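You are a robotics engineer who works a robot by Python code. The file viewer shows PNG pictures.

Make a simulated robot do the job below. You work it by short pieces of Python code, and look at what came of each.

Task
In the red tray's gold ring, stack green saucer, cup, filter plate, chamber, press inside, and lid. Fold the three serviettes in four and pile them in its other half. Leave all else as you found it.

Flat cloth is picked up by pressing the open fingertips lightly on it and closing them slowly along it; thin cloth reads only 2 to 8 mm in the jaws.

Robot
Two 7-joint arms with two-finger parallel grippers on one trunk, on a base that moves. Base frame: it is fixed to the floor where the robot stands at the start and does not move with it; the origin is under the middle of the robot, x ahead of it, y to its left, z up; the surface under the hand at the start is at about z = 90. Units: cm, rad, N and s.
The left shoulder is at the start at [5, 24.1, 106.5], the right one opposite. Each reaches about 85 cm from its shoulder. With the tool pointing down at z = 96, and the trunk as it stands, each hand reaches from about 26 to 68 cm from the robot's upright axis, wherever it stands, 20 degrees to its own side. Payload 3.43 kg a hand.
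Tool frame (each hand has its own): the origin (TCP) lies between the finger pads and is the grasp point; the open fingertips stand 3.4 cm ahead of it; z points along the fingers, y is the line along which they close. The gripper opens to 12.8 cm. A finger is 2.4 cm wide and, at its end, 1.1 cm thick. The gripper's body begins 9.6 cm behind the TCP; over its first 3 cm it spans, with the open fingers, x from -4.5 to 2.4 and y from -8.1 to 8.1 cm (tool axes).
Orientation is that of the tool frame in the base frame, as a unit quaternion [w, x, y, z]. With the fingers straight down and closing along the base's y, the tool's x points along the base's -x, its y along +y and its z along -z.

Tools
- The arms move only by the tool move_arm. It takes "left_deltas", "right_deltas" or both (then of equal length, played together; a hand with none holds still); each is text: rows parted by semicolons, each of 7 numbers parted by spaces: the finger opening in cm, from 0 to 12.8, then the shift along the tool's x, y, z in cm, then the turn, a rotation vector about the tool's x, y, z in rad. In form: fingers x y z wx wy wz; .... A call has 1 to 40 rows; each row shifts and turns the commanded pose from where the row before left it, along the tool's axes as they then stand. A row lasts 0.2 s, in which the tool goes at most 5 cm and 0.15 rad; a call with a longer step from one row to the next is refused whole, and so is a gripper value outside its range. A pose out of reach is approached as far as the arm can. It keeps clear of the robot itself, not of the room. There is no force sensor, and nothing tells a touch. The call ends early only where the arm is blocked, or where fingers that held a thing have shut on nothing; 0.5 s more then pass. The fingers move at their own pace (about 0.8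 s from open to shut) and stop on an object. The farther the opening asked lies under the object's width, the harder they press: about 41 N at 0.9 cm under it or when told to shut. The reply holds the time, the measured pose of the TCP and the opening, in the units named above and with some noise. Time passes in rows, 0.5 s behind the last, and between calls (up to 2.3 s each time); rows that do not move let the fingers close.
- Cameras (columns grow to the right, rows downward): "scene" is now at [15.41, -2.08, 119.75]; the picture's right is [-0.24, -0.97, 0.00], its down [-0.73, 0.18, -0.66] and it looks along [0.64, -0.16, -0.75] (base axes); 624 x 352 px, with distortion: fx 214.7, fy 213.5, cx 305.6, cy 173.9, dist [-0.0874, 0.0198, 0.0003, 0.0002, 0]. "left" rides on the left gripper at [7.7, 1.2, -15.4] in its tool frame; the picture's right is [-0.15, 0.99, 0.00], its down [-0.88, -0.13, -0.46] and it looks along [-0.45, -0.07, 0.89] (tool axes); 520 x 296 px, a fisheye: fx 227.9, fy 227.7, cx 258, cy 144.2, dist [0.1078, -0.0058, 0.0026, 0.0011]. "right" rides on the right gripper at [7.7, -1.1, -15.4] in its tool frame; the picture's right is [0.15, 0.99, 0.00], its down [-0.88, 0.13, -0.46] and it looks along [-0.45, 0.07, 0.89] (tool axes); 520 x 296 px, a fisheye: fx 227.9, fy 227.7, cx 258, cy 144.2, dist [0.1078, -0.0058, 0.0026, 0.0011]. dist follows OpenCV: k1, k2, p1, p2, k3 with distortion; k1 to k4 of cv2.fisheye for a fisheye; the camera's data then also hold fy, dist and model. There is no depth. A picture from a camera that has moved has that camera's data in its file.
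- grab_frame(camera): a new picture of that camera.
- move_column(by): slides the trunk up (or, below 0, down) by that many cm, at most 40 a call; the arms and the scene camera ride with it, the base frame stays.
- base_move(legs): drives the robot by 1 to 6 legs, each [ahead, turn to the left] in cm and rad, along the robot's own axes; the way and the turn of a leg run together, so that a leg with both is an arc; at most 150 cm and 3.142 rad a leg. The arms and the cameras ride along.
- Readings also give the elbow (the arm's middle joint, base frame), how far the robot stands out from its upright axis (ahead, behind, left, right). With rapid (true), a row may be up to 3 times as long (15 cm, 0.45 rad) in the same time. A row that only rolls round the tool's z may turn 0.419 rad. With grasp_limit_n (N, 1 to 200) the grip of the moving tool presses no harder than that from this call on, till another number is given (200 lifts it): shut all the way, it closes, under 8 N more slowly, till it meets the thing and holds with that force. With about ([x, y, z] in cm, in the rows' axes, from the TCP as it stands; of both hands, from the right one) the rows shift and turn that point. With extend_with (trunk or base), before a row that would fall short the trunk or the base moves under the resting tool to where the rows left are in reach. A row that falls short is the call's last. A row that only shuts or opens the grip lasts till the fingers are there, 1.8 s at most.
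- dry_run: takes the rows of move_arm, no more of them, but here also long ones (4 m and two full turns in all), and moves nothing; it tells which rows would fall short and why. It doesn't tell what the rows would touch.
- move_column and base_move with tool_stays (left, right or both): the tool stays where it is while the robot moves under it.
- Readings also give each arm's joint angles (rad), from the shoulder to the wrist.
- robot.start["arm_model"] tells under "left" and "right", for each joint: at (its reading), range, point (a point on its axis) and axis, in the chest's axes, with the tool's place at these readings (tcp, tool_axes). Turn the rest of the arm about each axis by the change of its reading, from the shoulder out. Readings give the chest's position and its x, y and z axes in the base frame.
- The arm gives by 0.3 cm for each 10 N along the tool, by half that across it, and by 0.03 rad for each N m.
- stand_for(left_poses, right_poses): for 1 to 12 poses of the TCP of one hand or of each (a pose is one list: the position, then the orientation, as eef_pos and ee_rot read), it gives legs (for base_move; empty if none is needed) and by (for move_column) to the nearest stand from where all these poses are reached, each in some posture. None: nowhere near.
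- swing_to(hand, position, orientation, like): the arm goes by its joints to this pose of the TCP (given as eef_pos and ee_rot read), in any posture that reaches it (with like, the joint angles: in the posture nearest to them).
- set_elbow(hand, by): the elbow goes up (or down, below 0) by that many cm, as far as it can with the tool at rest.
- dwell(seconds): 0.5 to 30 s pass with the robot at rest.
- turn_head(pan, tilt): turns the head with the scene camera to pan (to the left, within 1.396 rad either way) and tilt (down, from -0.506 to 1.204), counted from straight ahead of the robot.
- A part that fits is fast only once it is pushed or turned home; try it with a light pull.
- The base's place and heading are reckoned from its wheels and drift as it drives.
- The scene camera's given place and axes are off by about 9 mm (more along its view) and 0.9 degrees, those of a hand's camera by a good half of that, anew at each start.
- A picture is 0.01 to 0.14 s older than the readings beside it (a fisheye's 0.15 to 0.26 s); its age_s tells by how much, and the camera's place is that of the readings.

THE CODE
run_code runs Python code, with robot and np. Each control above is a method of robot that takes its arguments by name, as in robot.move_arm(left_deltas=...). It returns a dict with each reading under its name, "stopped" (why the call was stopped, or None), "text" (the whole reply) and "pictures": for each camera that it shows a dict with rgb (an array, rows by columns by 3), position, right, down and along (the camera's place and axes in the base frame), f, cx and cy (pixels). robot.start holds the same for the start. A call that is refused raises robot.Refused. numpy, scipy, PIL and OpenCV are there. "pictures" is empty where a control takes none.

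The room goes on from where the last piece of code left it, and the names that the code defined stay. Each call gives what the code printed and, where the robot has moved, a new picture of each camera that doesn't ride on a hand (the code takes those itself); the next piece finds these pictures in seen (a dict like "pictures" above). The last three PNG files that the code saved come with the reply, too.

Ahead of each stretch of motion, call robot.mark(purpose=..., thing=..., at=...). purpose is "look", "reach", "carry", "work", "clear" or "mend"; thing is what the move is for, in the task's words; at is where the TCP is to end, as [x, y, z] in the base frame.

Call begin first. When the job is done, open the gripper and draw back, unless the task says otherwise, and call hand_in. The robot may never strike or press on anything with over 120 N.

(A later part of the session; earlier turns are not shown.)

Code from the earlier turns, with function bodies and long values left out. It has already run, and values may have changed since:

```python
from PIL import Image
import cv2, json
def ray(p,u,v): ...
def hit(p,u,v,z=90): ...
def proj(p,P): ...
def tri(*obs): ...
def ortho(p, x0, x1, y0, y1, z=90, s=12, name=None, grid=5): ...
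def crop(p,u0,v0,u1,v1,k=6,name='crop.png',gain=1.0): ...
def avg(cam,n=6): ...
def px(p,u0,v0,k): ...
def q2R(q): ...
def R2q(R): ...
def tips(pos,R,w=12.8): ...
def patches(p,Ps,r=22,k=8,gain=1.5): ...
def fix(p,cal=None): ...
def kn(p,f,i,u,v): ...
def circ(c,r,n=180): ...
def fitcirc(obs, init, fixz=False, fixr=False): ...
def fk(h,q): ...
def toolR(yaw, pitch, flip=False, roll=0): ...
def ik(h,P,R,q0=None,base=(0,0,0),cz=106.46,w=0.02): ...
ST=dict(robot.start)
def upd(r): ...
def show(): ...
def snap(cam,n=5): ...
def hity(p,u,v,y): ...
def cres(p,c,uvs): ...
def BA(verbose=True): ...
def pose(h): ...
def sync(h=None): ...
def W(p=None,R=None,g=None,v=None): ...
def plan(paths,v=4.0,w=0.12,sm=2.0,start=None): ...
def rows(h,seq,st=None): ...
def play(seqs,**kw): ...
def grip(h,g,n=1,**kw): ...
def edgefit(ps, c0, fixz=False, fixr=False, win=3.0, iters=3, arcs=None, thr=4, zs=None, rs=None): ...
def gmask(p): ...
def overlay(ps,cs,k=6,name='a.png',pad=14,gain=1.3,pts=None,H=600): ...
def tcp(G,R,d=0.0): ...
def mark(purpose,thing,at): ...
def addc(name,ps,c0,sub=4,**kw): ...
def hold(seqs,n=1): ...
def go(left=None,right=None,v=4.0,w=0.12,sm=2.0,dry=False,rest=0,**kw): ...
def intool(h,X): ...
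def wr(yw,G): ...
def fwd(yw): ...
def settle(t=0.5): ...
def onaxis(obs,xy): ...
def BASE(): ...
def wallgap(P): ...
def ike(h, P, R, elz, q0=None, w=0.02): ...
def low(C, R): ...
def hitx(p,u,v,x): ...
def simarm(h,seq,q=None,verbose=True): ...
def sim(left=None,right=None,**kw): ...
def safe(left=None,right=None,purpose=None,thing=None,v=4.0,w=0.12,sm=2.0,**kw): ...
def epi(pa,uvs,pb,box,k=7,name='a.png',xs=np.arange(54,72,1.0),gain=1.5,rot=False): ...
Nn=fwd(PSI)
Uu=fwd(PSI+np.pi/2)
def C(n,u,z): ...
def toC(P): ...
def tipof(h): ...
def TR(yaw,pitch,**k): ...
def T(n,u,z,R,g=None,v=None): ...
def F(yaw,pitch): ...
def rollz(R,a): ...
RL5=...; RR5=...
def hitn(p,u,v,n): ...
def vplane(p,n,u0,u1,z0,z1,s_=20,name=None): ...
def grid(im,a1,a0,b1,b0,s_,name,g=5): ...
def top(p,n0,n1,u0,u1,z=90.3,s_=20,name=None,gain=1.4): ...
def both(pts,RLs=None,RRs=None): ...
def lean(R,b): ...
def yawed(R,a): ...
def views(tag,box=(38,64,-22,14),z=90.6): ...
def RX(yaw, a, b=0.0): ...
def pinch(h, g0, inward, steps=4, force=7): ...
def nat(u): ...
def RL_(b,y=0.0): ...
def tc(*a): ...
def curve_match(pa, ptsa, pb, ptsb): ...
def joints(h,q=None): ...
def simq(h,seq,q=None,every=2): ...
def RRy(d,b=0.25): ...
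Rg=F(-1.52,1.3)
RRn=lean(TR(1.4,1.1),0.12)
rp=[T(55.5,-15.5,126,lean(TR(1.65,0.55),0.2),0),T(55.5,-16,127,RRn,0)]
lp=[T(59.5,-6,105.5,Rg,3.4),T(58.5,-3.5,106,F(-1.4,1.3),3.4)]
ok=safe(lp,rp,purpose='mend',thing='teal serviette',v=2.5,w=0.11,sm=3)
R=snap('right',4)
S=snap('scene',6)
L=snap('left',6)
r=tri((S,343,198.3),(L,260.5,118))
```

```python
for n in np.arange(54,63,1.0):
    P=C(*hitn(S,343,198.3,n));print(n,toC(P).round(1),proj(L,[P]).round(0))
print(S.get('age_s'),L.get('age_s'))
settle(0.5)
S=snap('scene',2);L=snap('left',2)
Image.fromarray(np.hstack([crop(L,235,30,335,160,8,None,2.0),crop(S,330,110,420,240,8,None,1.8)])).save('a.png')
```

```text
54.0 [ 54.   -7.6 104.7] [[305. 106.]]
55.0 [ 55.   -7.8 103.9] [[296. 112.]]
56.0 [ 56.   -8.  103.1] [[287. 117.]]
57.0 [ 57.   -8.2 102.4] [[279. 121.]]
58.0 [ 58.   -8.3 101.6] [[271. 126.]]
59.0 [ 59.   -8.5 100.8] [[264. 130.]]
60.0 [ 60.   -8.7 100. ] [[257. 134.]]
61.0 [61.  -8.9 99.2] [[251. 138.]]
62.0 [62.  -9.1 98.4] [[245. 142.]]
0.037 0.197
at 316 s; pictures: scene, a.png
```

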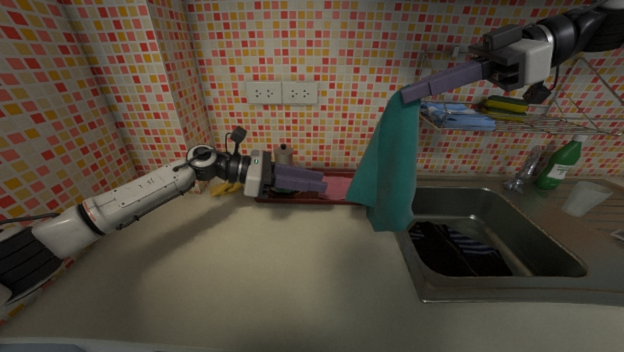

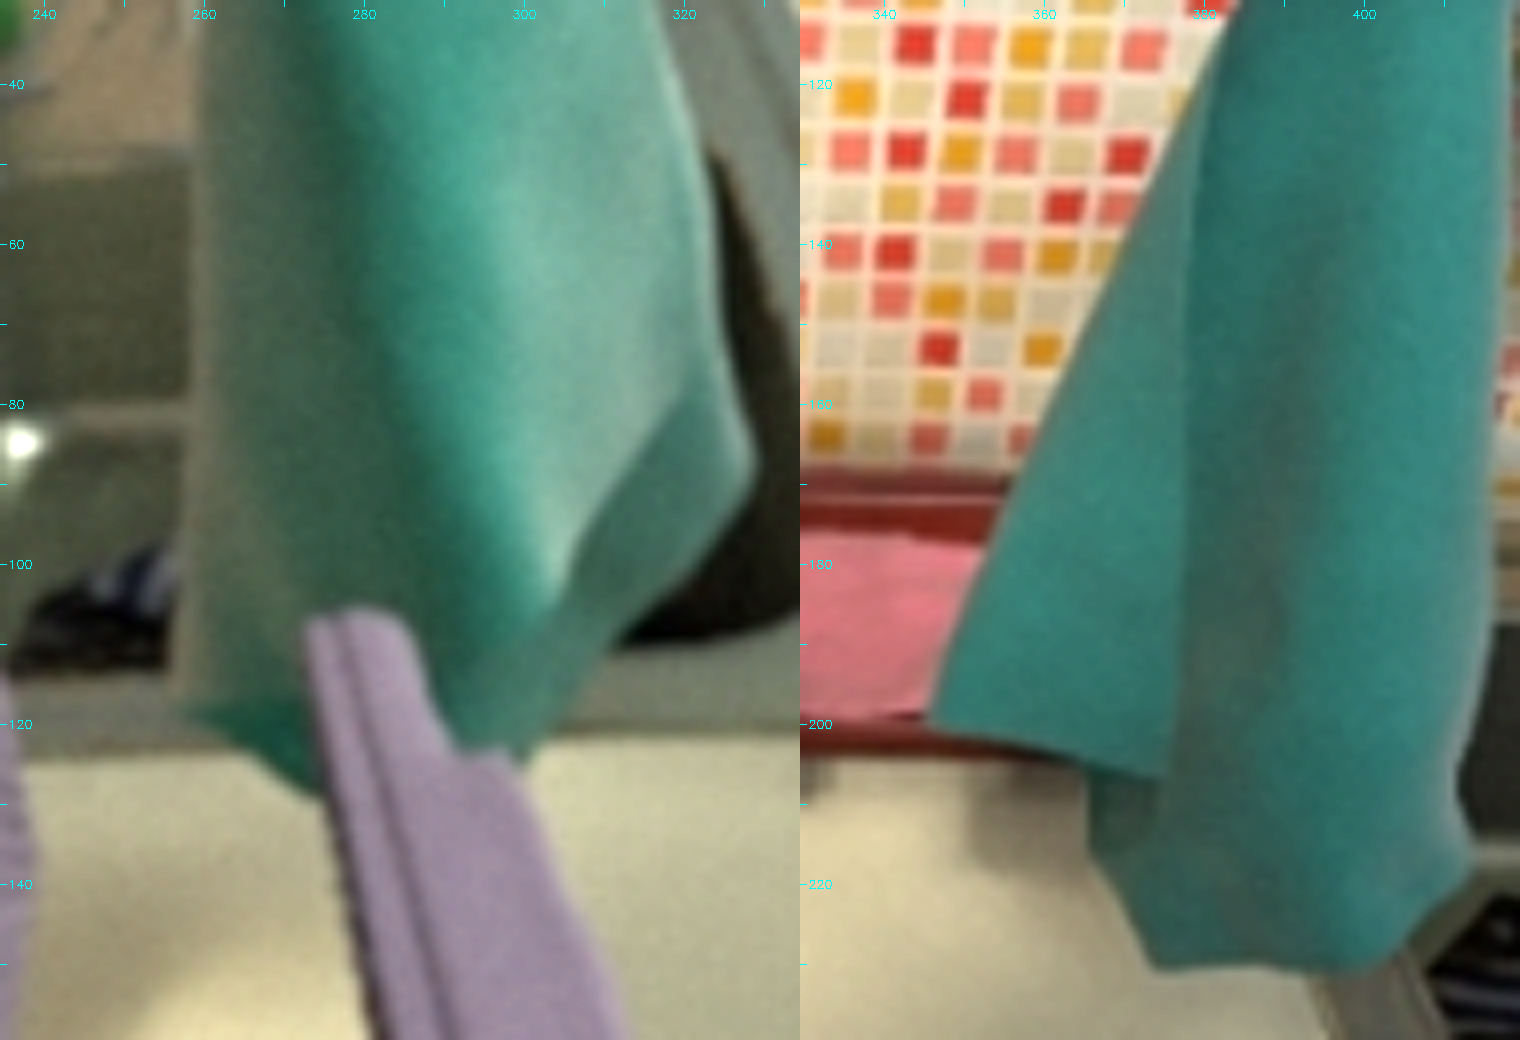

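```python
for nm,obs in [('D front',[(S,375.5,206.5),(L,322,78)]),('lobe',[(S,345,200),(L,288,114)]),('far',[(S,365,216),(L,257,118)]),('bottom',[(S,373,231),(L,285,131)]),('right',[(S,414,217),(L,329,88)])]:
    r=tri(*obs);print(nm,toC(r[0]).round(1),r[1])
R=snap('right',4);_=crop(R,180,0,400,140,6,'b.png',1.6)
S=snap('scene',10);a=S['rgb'][75:240,335:430].astype(float);a=np.clip((a-20)*2.8,0,255).astype(np.uint8)
Image.fromarray(cv2.resize(a,None,fx=7,fy=7,interpolation=cv2.INTER_CUBIC)).save('a.png')
```

```text
D front [ 51.5 -14.3 104.6] [0.06, 0.06]
lobe [ 55.9  -8.5 102.9] [0.15, 0.15]
far [ 60.6 -16.   95.4] [1.67, 1.67]
bottom [ 57.  -17.5  92.2] [0.64, 0.64]
right [ 50.3 -22.2 100.6] [2.05, 2.05]
at 317 s; pictures: b.png, a.png
```

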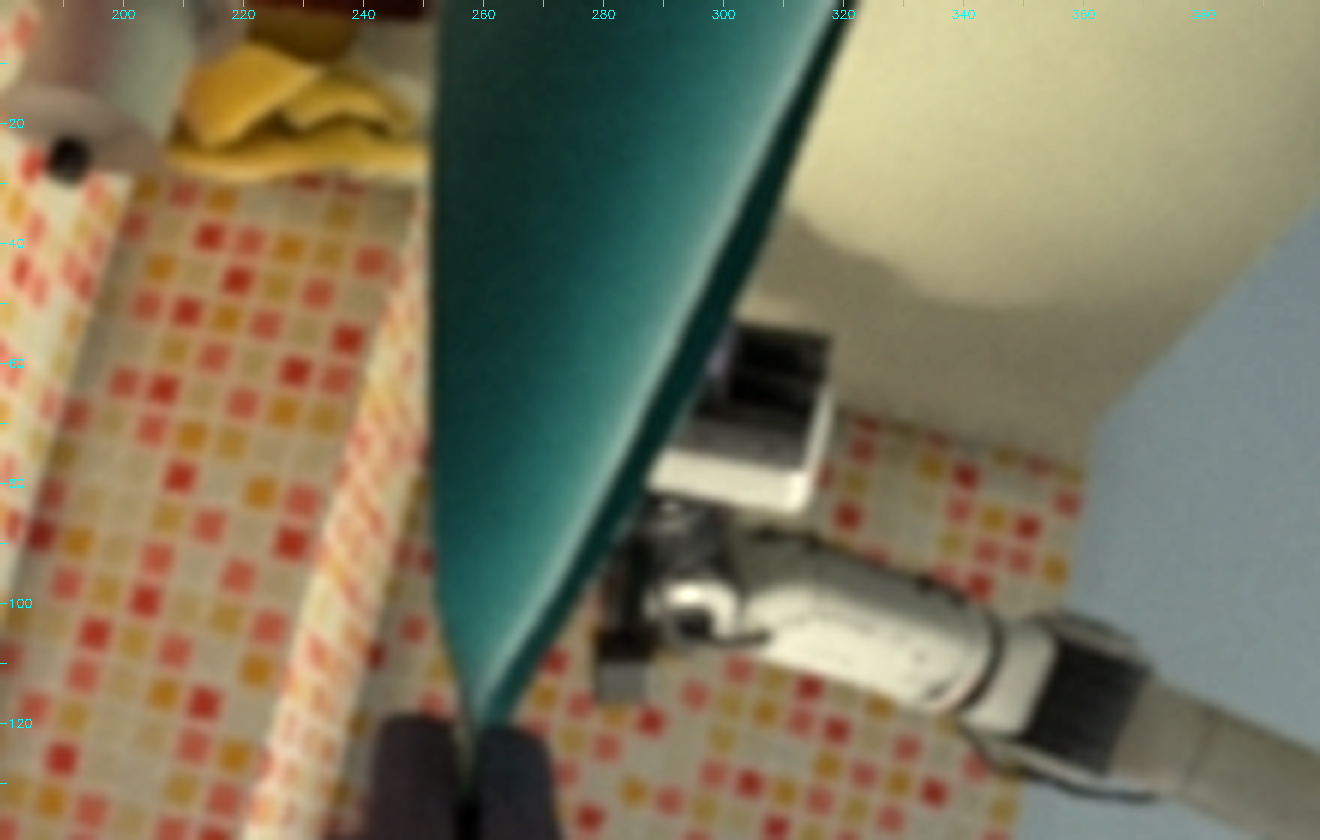

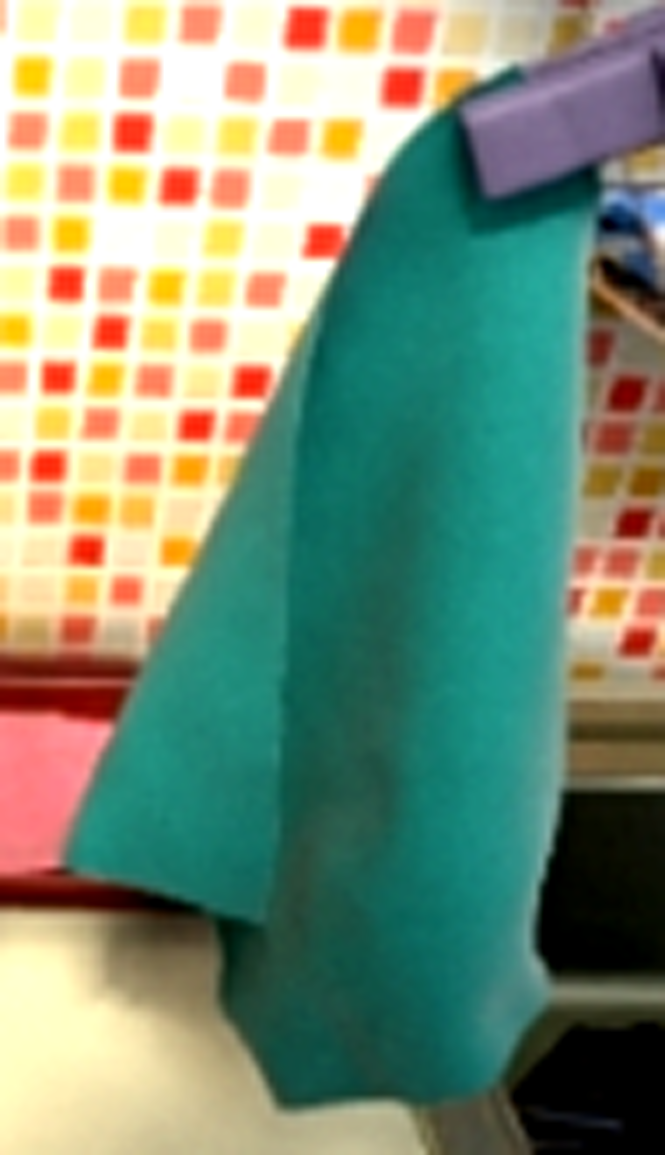

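```python
RRn=lean(TR(1.35,0.5),0.15)
ok=safe(right=[T(56,-17,126.3,RRn,0)],purpose='mend',thing='teal serviette',v=2.5,w=0.075,sm=4)
if ok: settle(2.0)
S=snap('scene',4);R=snap('right',4);L=snap('left',4)
Image.fromarray(np.hstack([crop(L,200,0,350,170,6,None,1.8),crop(S,330,80,440,250,6,None,2.2)])).save('a.png')
_=crop(R,180,0,380,140,5,'b.png',1.5)
```

```text
right maxerr 0.02 gap min 95.3 end 95.3 elbow [ 26. -44. 137.] q [ 2.38  0.59 -1.98  1.07 -0.7   1.5   2.25] margins [0.59 0.99 0.58 1.03 2.16 0.51 0.75]
12 rows: every row is in reach
right n 12 at [ 59.38 -27.5  129.06] err [ 0.04 -0.08 -0.14] rot err 0.009 w 0.19 elbow [25.6, -44.6, 137.1]
at 322 s; pictures: scene, a.png, b.png
```

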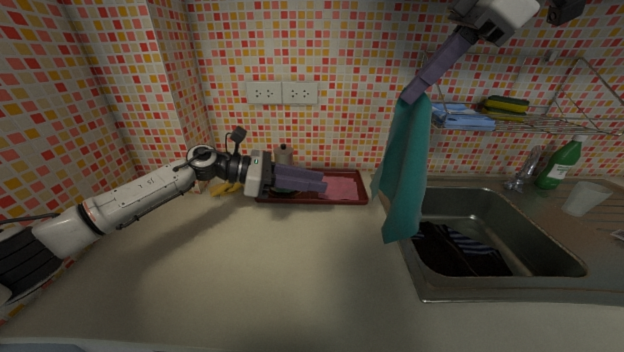

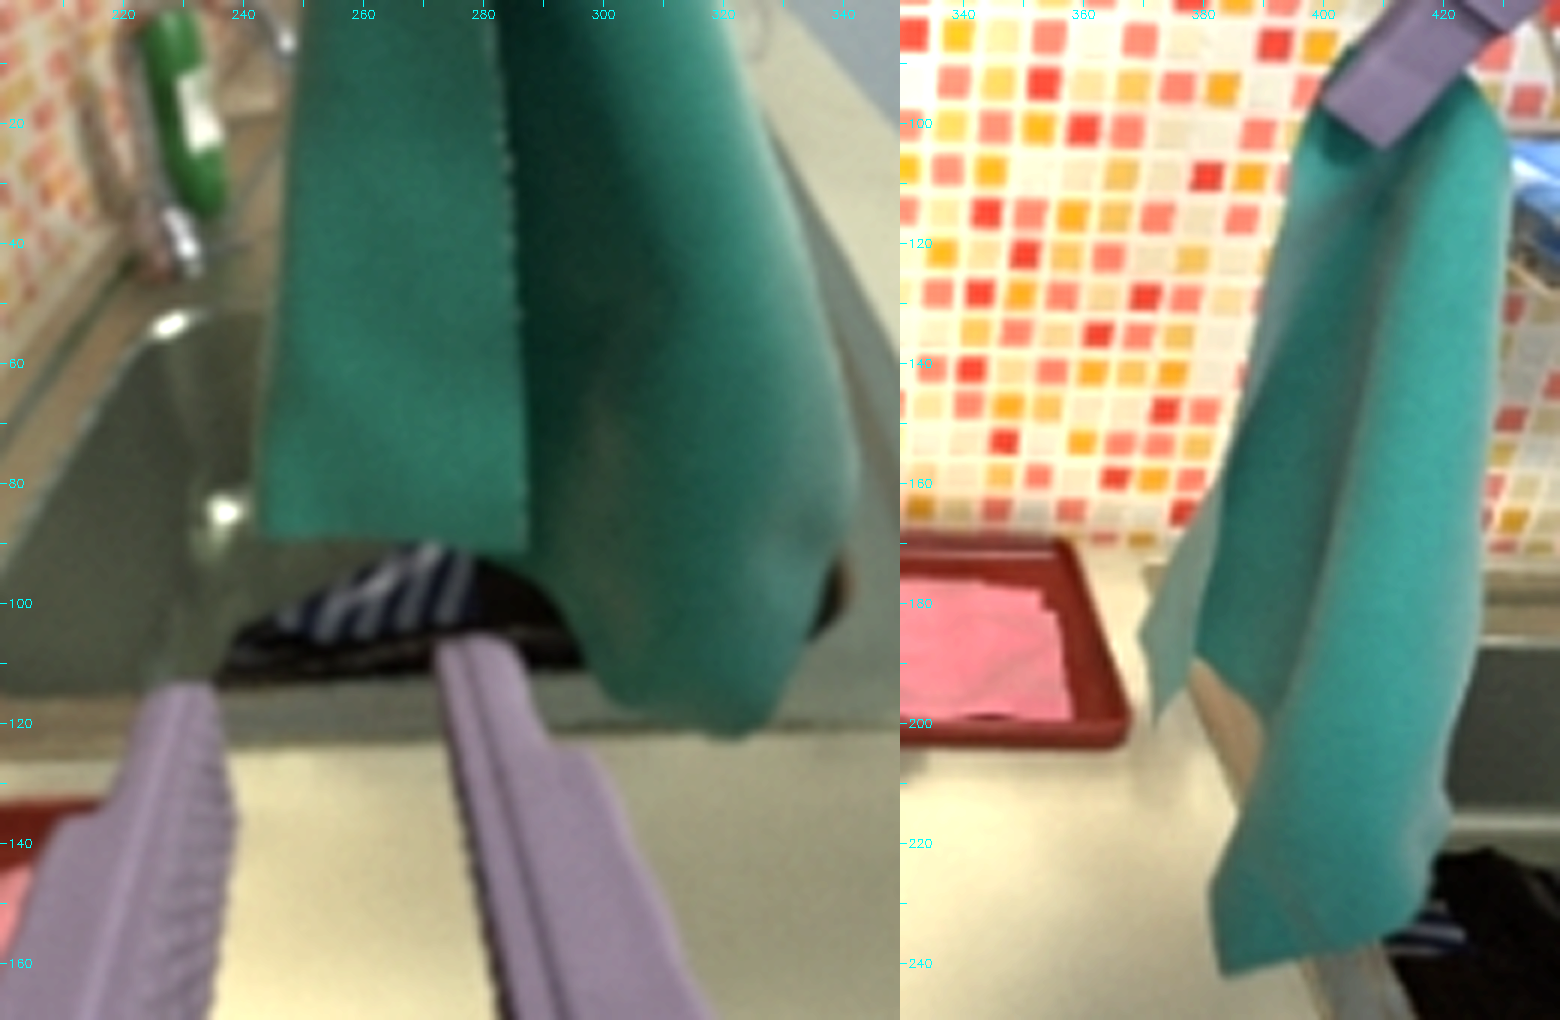

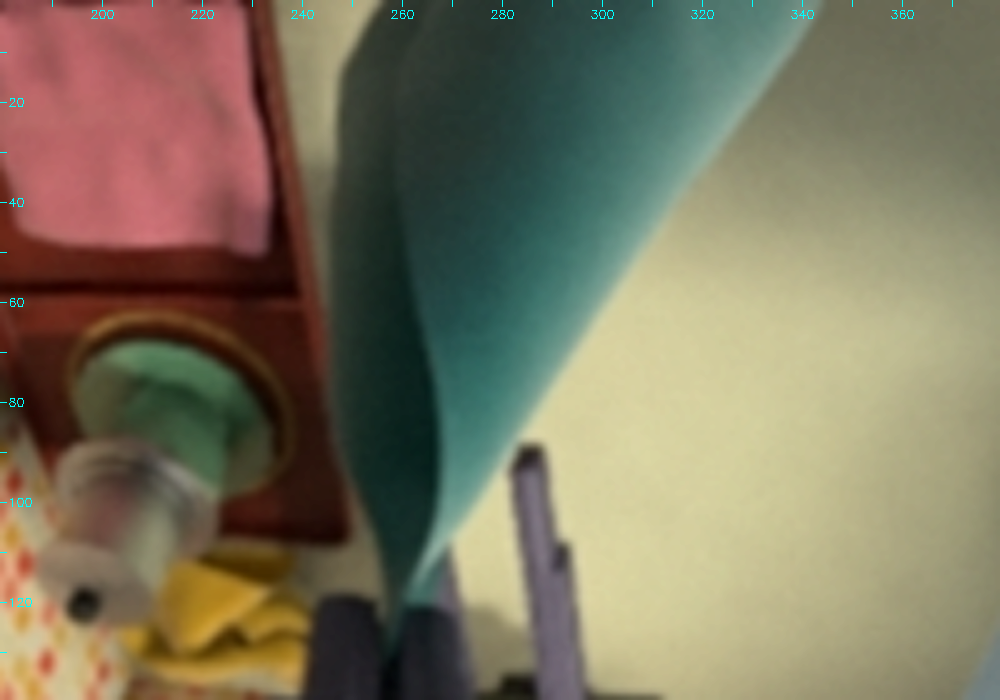

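```python
S=snap('scene',6);L=snap('left',6)
Image.fromarray(np.hstack([crop(L,230,20,320,120,9,None,2.0),crop(S,350,130,420,230,9,None,2.2)])).save('a.png')
for nm,obs in [('D',[(S,372,201),(L,287,91)]),('fold',[(S,369.5,185),(L,250,89)]),('fold2',[(S,378,189),(L,242,89)])]:
    r=tri(*obs);print(nm,toC(r[0]).round(1),r[1])
print('E2');curve_match(L,[(287,75),(286,55),(284,30),(282,5)],S,[(372,201),(378,189),(381,175),(384,160),(390,140),(396,125)])
def dirC(R): return np.array([R[:,2]@Nn,R[:,2]@Uu,R[2,2]])
for y,pt in [(-0.3,1.1),(-0.5,1.15),(-0.8,1.2)]:
    Rg=F(y,pt);dg=dirC(Rg);G=np.array([58,-14.5,104]);print(y,pt)
    lp=[T(53,-7,107,F((y-1.4)/2,pt),3.4),T(*(G-7*dg),Rg,3.4),T(*G,Rg,3.4)]
    q=simq('left',plan({'left':lp},w=0.135)['left'],every=4)
```

```text
D [ 56.2 -15.  102.4] [0.02, 0.02]
fold [ 61.5 -15.3 103.1] [0.19, 0.19]
fold2 [ 63.5 -18.5 101. ] [0.22, 0.22]
E2
(287, 75) [ 56.1 -15.4 104.6] 0.02 [376. 194.]
(286, 55) [ 56.  -15.6 107.4] 0.0 [379. 184.]
(284, 30) [ 55.9 -15.6 110.7] 0.02 [382. 172.]
(282, 5) [ 55.9 -15.5 113.7] 0.01 [384. 159.]
-0.3 1.1
0 [ 1.24  0.63 -1.22  1.45 -0.87  0.72 -1.03] el [ 30.  41. 111.] clear 20.7 err 0.0
4 [ 1.64  0.67 -1.66  2.01 -2.3   0.54  0.87] el [ 31.  42. 120.] clear 28.3 err 0.0
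8 [ 1.58  0.21 -1.55  2.02 -2.64  1.4   1.47] el [ 36.  29. 119.] clear 28.9 err 0.0
12 [ 1.53  0.02 -1.61  1.69 -2.71  1.38  1.51] el [ 36.  23. 117.] clear 26.2 err 0.0
-0.5 1.15
0 [ 1.24  0.63 -1.23  1.46 -0.87  0.71 -1.03] el [ 30.  41. 111.] clear 20.8 err 0.0
4 [ 1.5   0.65 -1.52  2.05 -2.4   0.66  0.88] el [ 31.  41. 117.] clear 26.8 err 0.0
8 [ 1.41  0.22 -1.48  1.93 -2.79  1.28  1.32] el [ 35.  29. 114.] clear 23.7 err 0.0
10 [ 1.39  0.17 -1.5   1.79 -2.81  1.18  1.3 ] el [ 35.  27. 113.] clear 23.1 err 0.0
-0.8 1.2
0 [ 1.24  0.63 -1.23  1.47 -0.87  0.71 -1.03] el [ 30.  41. 111.] clear 20.8 err 0.0
4 [ 1.25  0.6  -1.28  2.03 -2.41  0.72  0.69] el [ 31.  40. 111.] clear 20.7 err 0.0
8 [ 1.19  0.32 -1.29  1.79 -2.67  0.82  0.83] el [ 33.  32. 108.] clear 17.9 err 0.0
at 322 s; pictures: a.png
```

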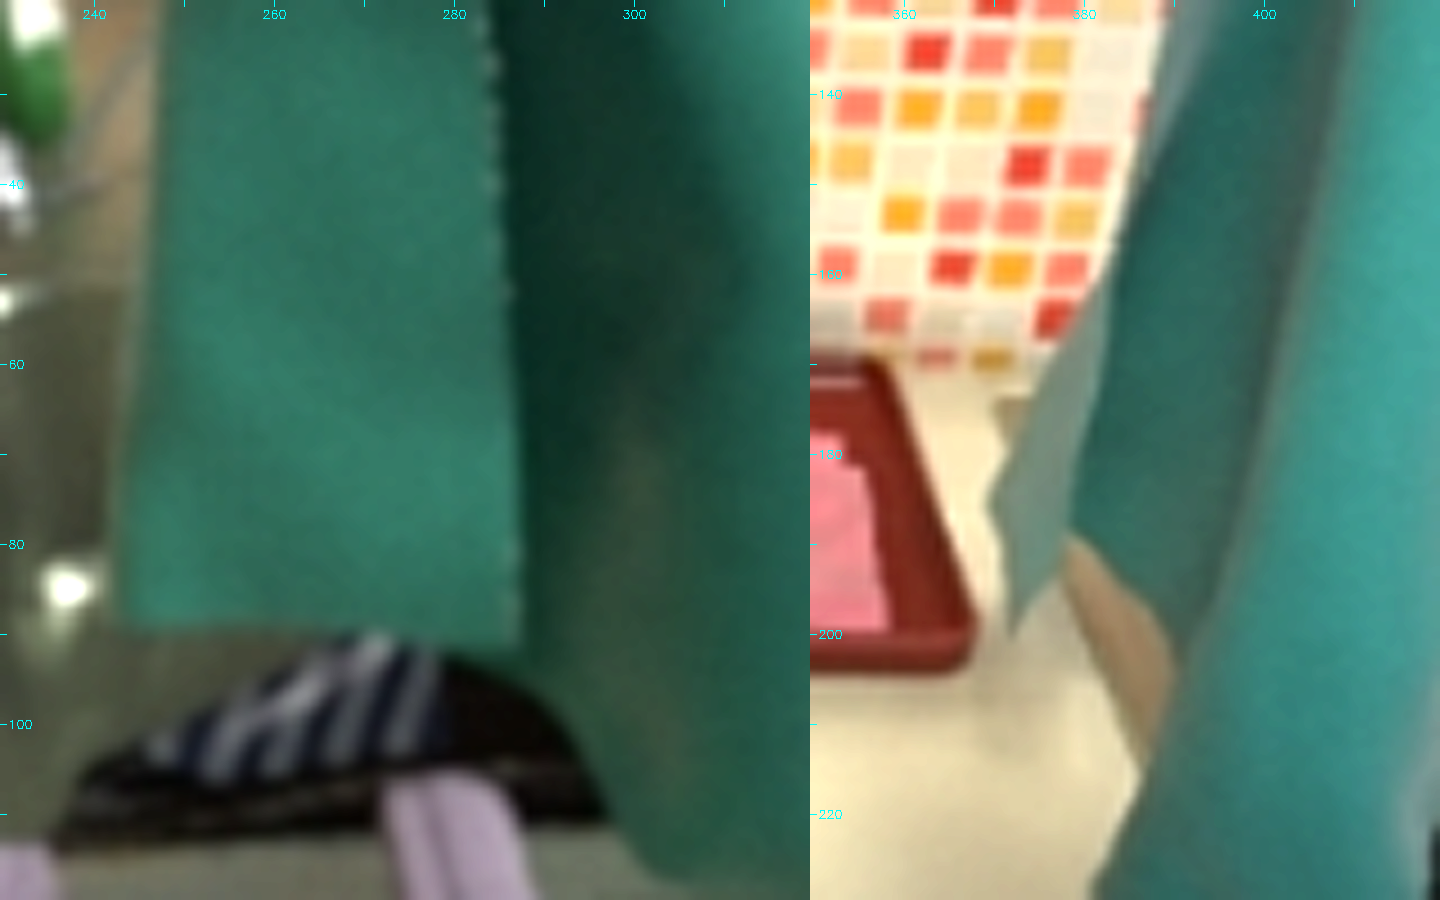

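```python
Rg=F(-0.28,1.12);dg=dirC(Rg);G=np.array([58.5,-15.45,103.7])
lp=[T(53,-7,107,F(-0.85,1.15),3.5),T(*(G-6.0*dg),Rg,3.5)]
ok=safe(left=lp,purpose='reach',thing='teal serviette',v=3,w=0.125,rest=2)
S=snap('scene',4);L=snap('left',6)
Image.fromarray(np.hstack([crop(L,195,30,325,160,7,None,2.0),crop(S,330,120,440,250,7,None,2.0)])).save('a.png')
print(proj(L,[C(56.2,-15,102.4),C(*G)]).round(0),ST['left_joint angles'])
```

```text
left maxerr 0.02 gap min 12.2 end 33.4 elbow [ 45.  15. 114.] q [ 1.43 -0.   -1.48  1.84 -2.8   1.61  1.45] margins [1.32 0.4  0.82 0.42 0.06 0.4  1.55]
12 rows: every row is in reach
left n 14 at [ 55.39 -21.32 107.93] err [0.1  0.02 0.13] rot err 0.007 w 3.61 elbow [45.5, 15.4, 114.2]
[[261. 126.]
 [256. 104.]] [1.422, -0.002, -1.463, 1.843, -2.808, 1.616, 1.44]
at 325 s; pictures: scene, a.png
```

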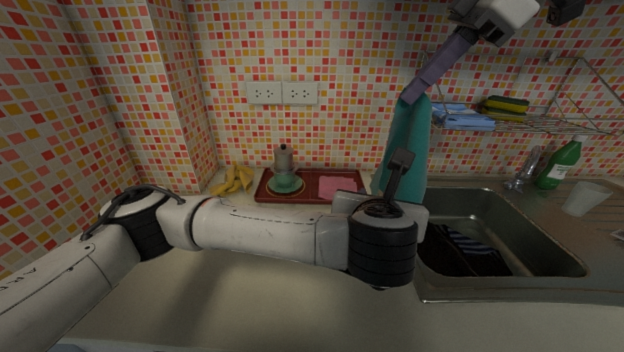

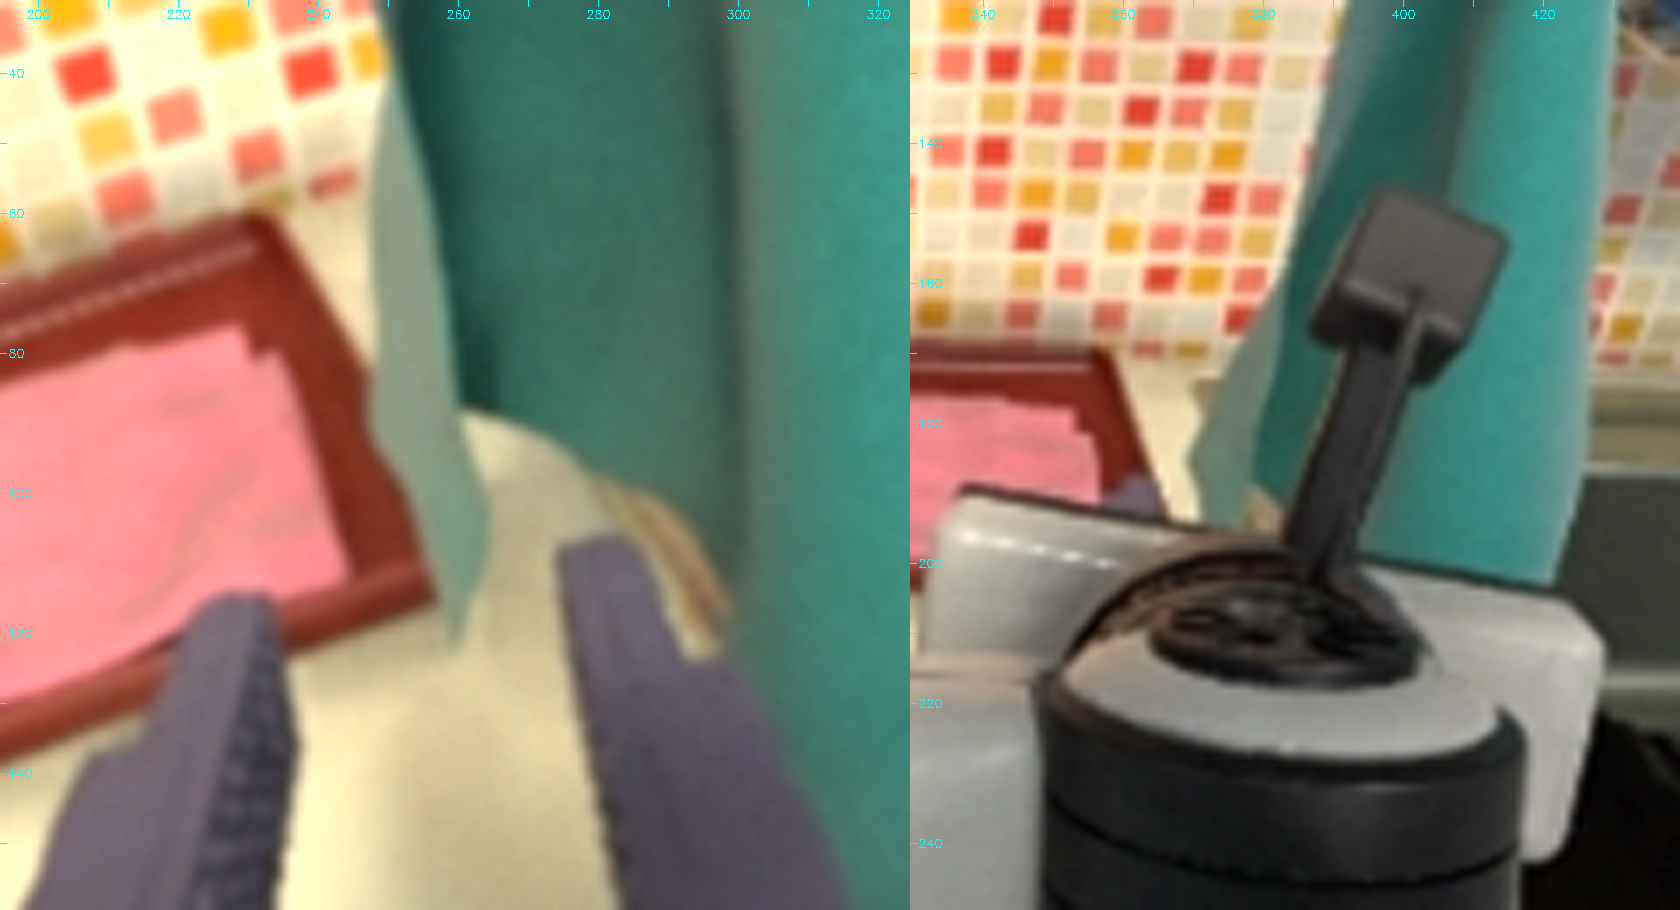

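```python
ok=safe(left=[T(58.5,-15.45,103.8,Rg,3.5)],v=1.8,sm=1.5)
L1=snap('left',1)
grip('left',0,n=3,grasp_limit_n=25)
L=snap('left',4)
Image.fromarray(np.hstack([crop(p,195,30,325,160,7,None,2.0) for p in (L1,L)])).save('a.png')
```

```text
left maxerr 0.01 gap min 33.5 end 34.2 elbow [ 45.  15. 114.] q [ 1.42 -0.03 -1.52  1.63 -2.82  1.42  1.43] margins [1.55 0.37 1.04 0.69 0.04 0.41 1.57]
5 rows: every row is in reach
left n 5 at [ 60.34 -23.44 105.44] err [0.11 0.08 0.16] rot err 0.006 w 3.61 elbow [45.6, 14.6, 119.3]
left n 3 at [ 60.34 -23.44 105.46] err [0.11 0.08 0.18] rot err 0.006 w 0.19 elbow [45.6, 14.6, 119.3]
at 329 s; pictures: scene, a.png
```

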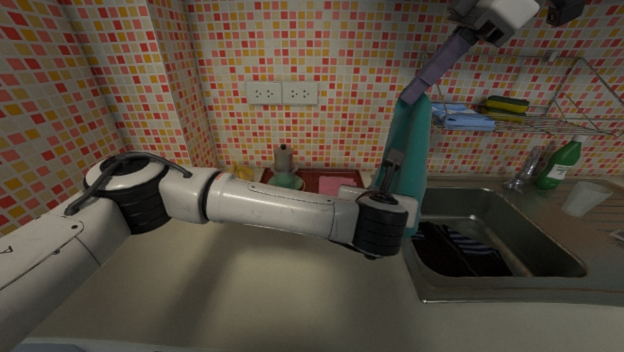

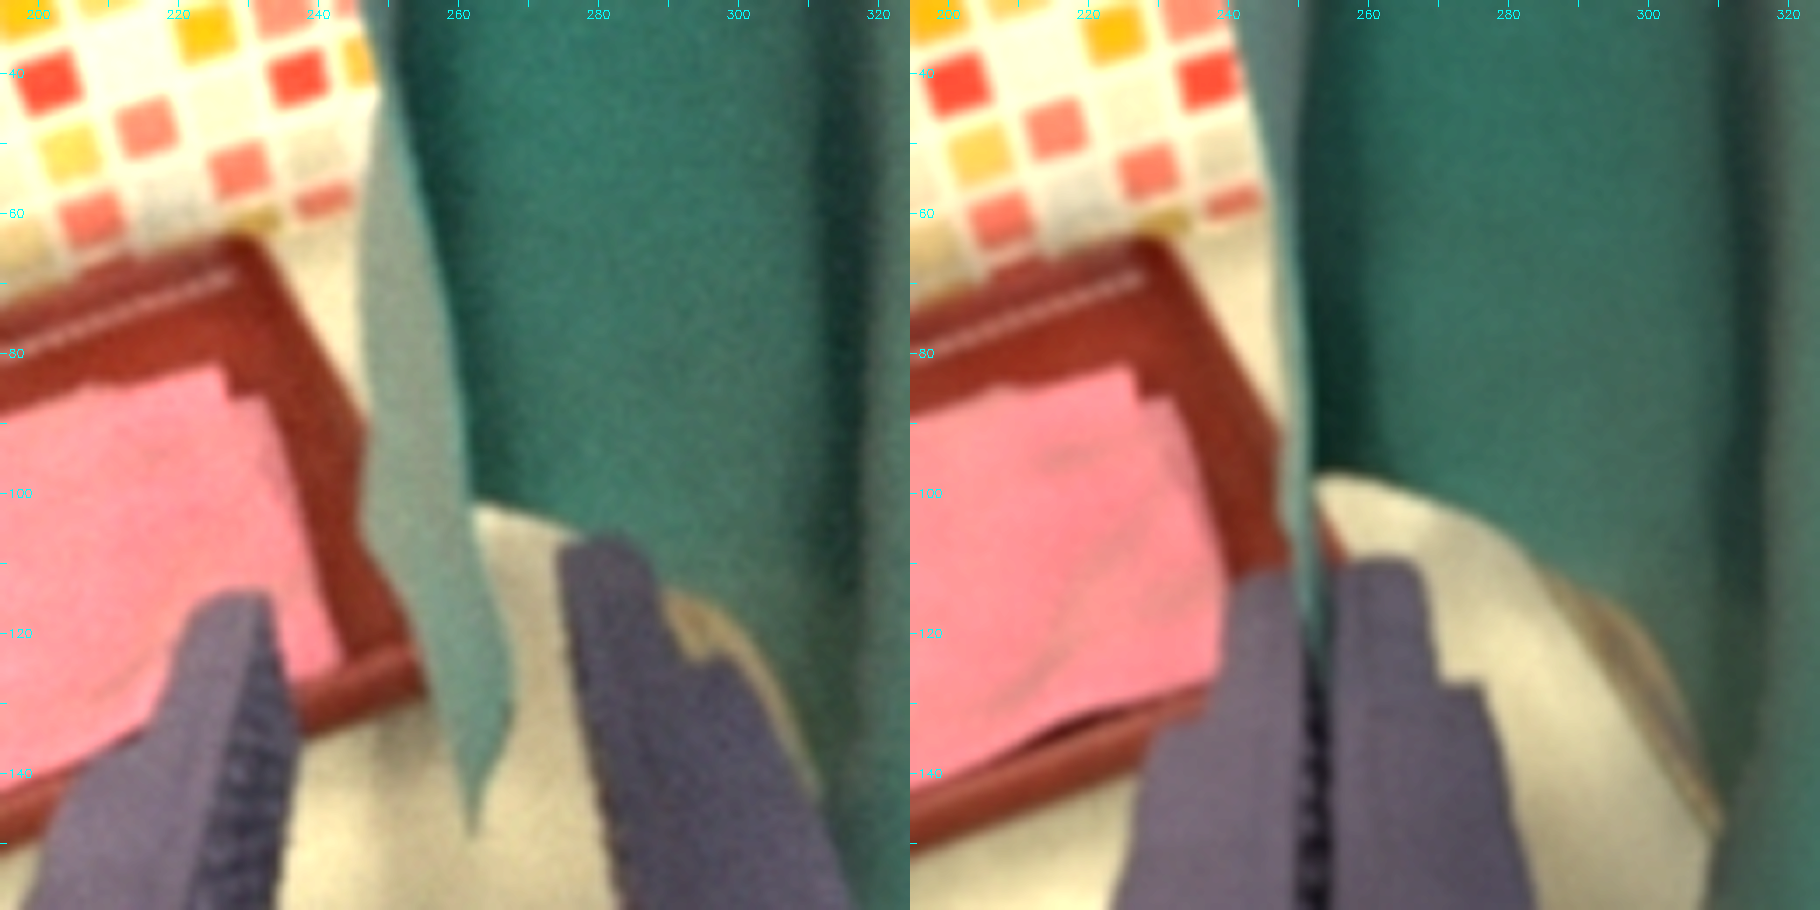

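```python
RLs=F(-1.48,0.15);RRs=TR(1.48,1.25)
lp=[T(58,-7.5,105,F(-0.75,0.92),0),T(58.5,2.5,111,lean(F(-1.2,0.5),0.1),0),T(60,8.5,119.3,lean(RLs,0.25),0)]
rp=[T(56.5,-16,123.8,lean(TR(1.4,0.75),0.15),0),T(58,-14,121.5,lean(TR(1.45,1.0),0.2),0),T(60,-12.5,120,lean(RRs,0.25),0)]
ok=safe(lp,rp,purpose='work',thing='teal serviette',v=2.8,w=0.12,sm=3)
if ok: settle(1.0)
S=snap('scene',4);R=snap('right',4);L=snap('left',4)
_=crop(S,240,70,420,250,6,'a.png',2.0)
Image.fromarray(np.hstack([crop(L,160,0,360,160,5,None,1.6),crop(R,160,0,360,160,5,None,1.6)])).save('b.png')
```

```text
left maxerr 0.02 gap min 17.9 end 25.3 elbow [ 42.  24. 134.] q [ 2.1   0.26 -1.62  0.95 -1.26  1.64 -0.76] margins [0.87 0.4  0.87 0.7  0.19 0.37 1.42]
right maxerr 0.02 gap min 95.5 end 101.1 elbow [ 28. -50. 124.] q [ 1.82  0.83 -1.7   1.15 -0.24  1.14  1.58] margins [0.58 1.   0.56 1.05 2.19 0.52 0.77]
16 rows: every row is in reach
left n 16 at [ 66.98  -0.46 122.58] err [0.06 0.13 0.03] rot err 0.007 w 0.19 elbow [42.5, 24.0, 133.3]
right n 16 at [ 64.03 -25.13 120.84] err [ 0.09  0.01 -0.13] rot err 0.007 w 0.19 elbow [27.6, -50.4, 123.5]
at 335 s; pictures: scene, a.png, b.png
```

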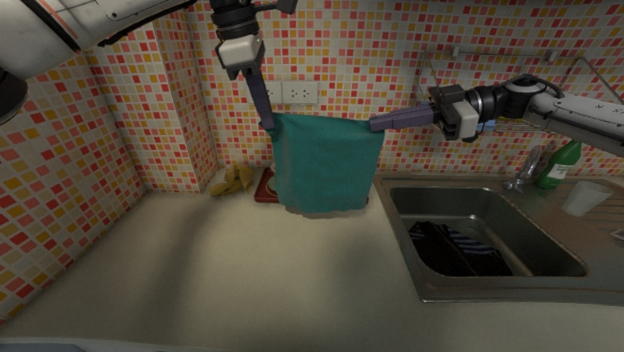

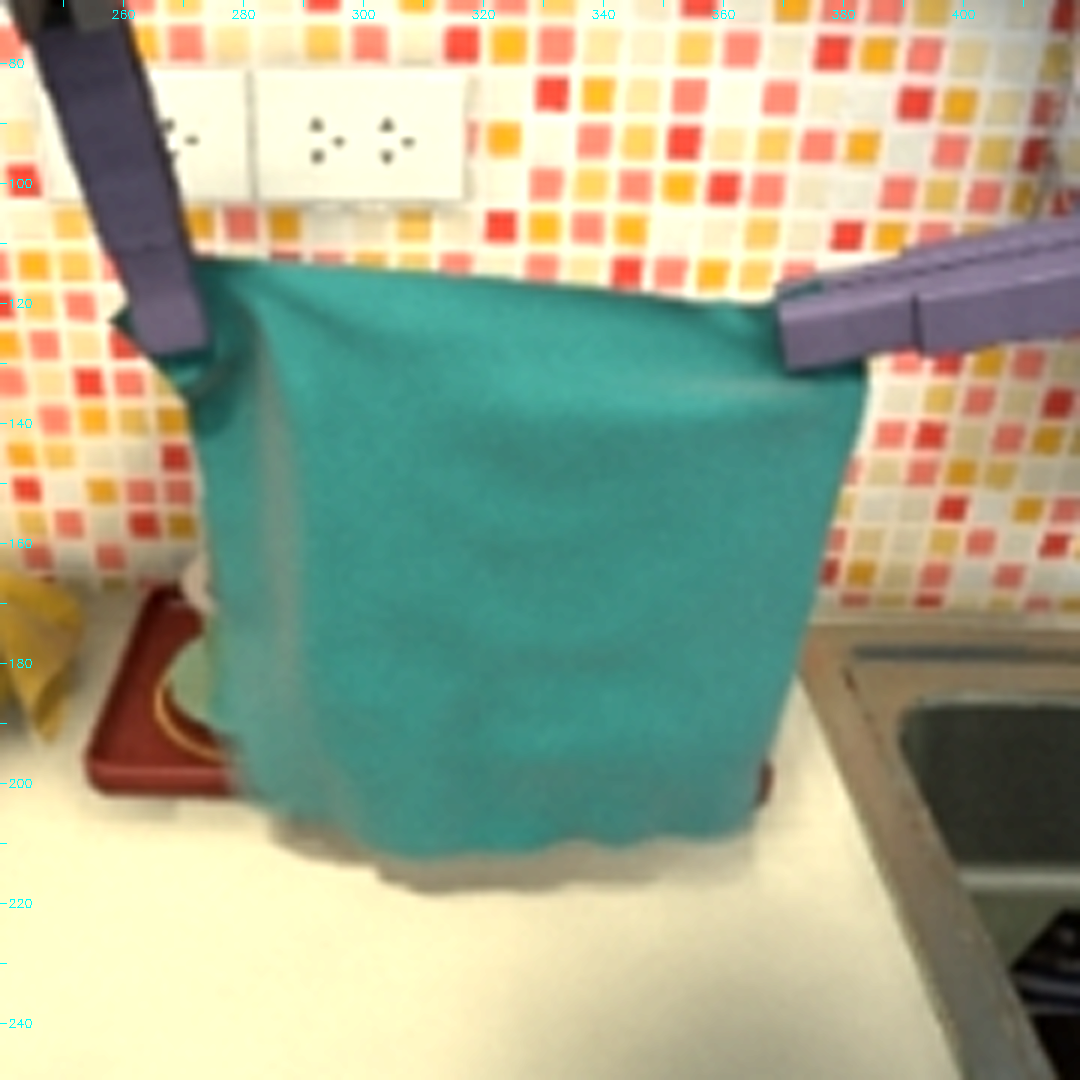

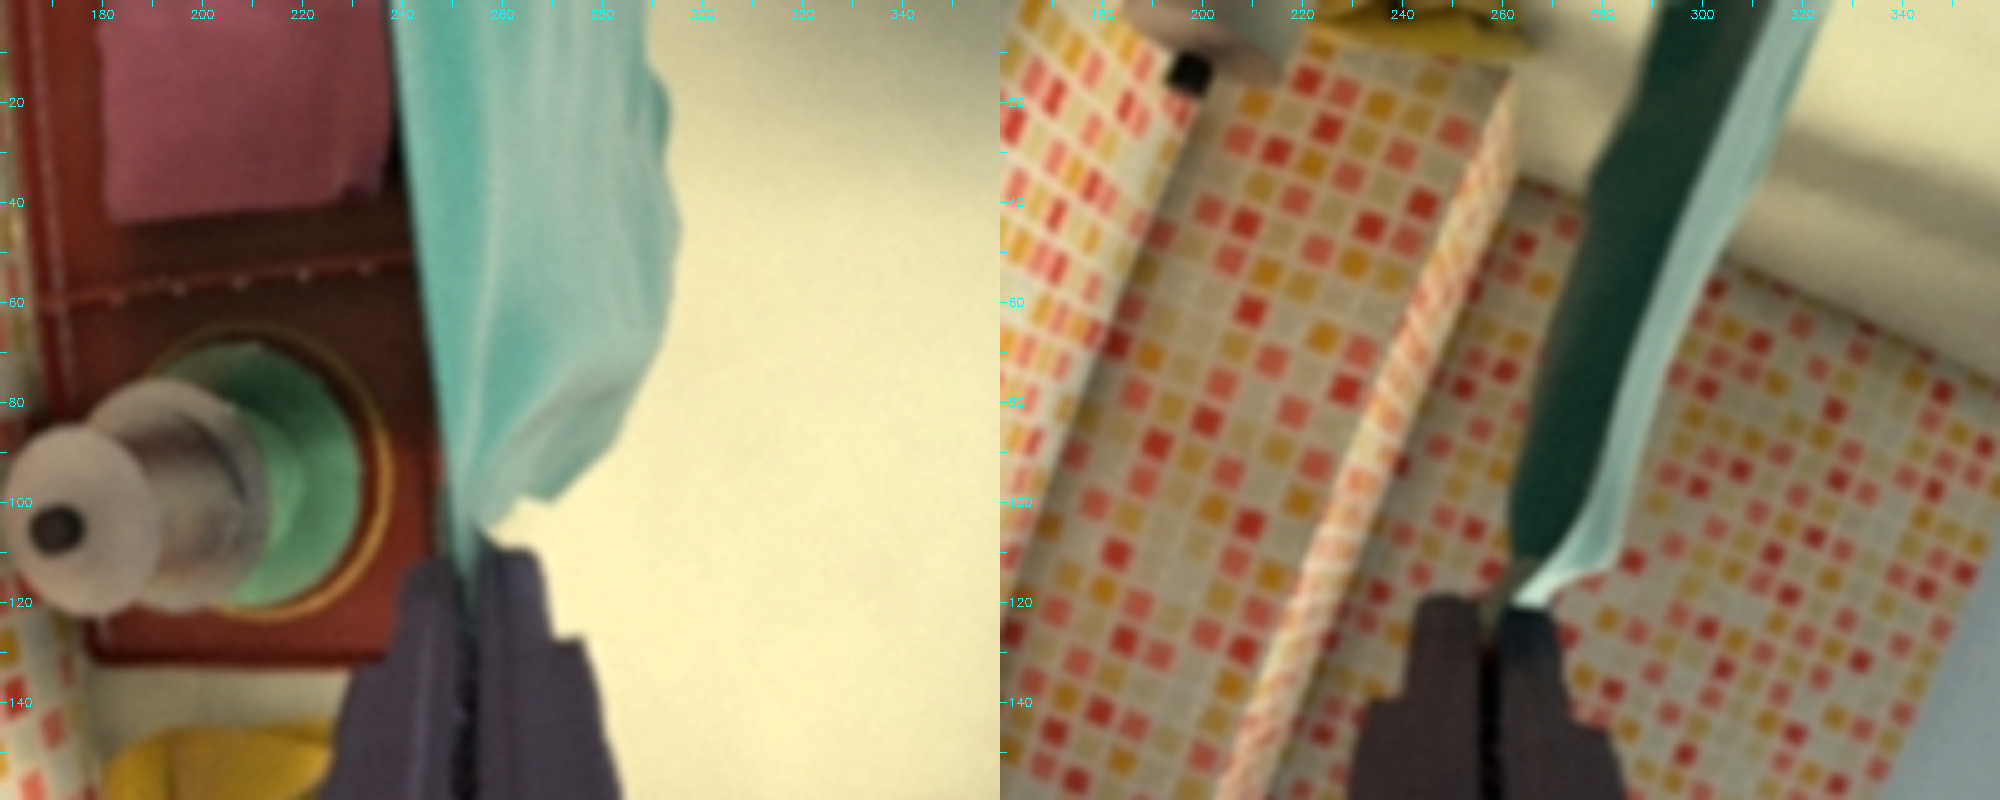

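```python
S=snap('scene',8);L=snap('left',4)
_=crop(S,255,150,395,230,10,'a.png',2.0)
_=crop(L,220,0,320,130,8,'b.png',1.6)
print(np.round(RL5,2),np.round(RR5,2))
def two(n,z,b,pr=1.25,du=0.0,uL=8.5,uR=-12.5,dz=0.7,g=0,v=None,pl=0.15):
    return T(n,uL+du,z-dz,lean(F(-1.48,pl),b),g,v),T(n,uR+du,z,lean(TR(1.48,pr),b),g,v)
wps=[two(63,118,0.3),two(60,114,0.3),two(49.5,105,0.2),two(36.5,96.2,0.1,1.15)]
lp=[w[0] for w in wps];rp=[w[1] for w in wps]
sim(lp,rp)
def campos(wp,h='right'): return toC(wp['p']+wp['R']@np.array([10.5,-1.1 if h=='right' else 1.2,-15.4]))
print([campos(w).round(1) for w in rp])
```

```text
[[-0.01 -1.   -0.  ]
 [-0.99  0.01 -0.15]
 [ 0.15  0.   -0.99]] [[ 0.14  0.97  0.21]
 [ 0.52 -0.25  0.81]
 [ 0.84  0.   -0.54]]
left maxerr 0.02 gap min 13.3 end 13.3 elbow [ 42.  36. 125.] q [ 1.86  0.68 -1.74  2.21 -1.49  1.29  0.03] margins [0.9  0.66 0.82 0.3  1.37 0.37 2.23]
right maxerr 0.02 gap min 100.4 end 110.0 elbow [ 11. -57. 117.] q [ 1.49  1.43 -1.9   2.13 -0.47  0.65  1.44] margins [1.17 1.13 0.66 0.38 2.39 0.86 1.44]
[array([ 63.4, -33.7, 113.9]), array([ 60.4, -33.7, 109.9]), array([ 49.5, -33.7, 100.9]), array([ 35.8, -34. ,  94.2])]
at 335 s; pictures: a.png, b.png
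```

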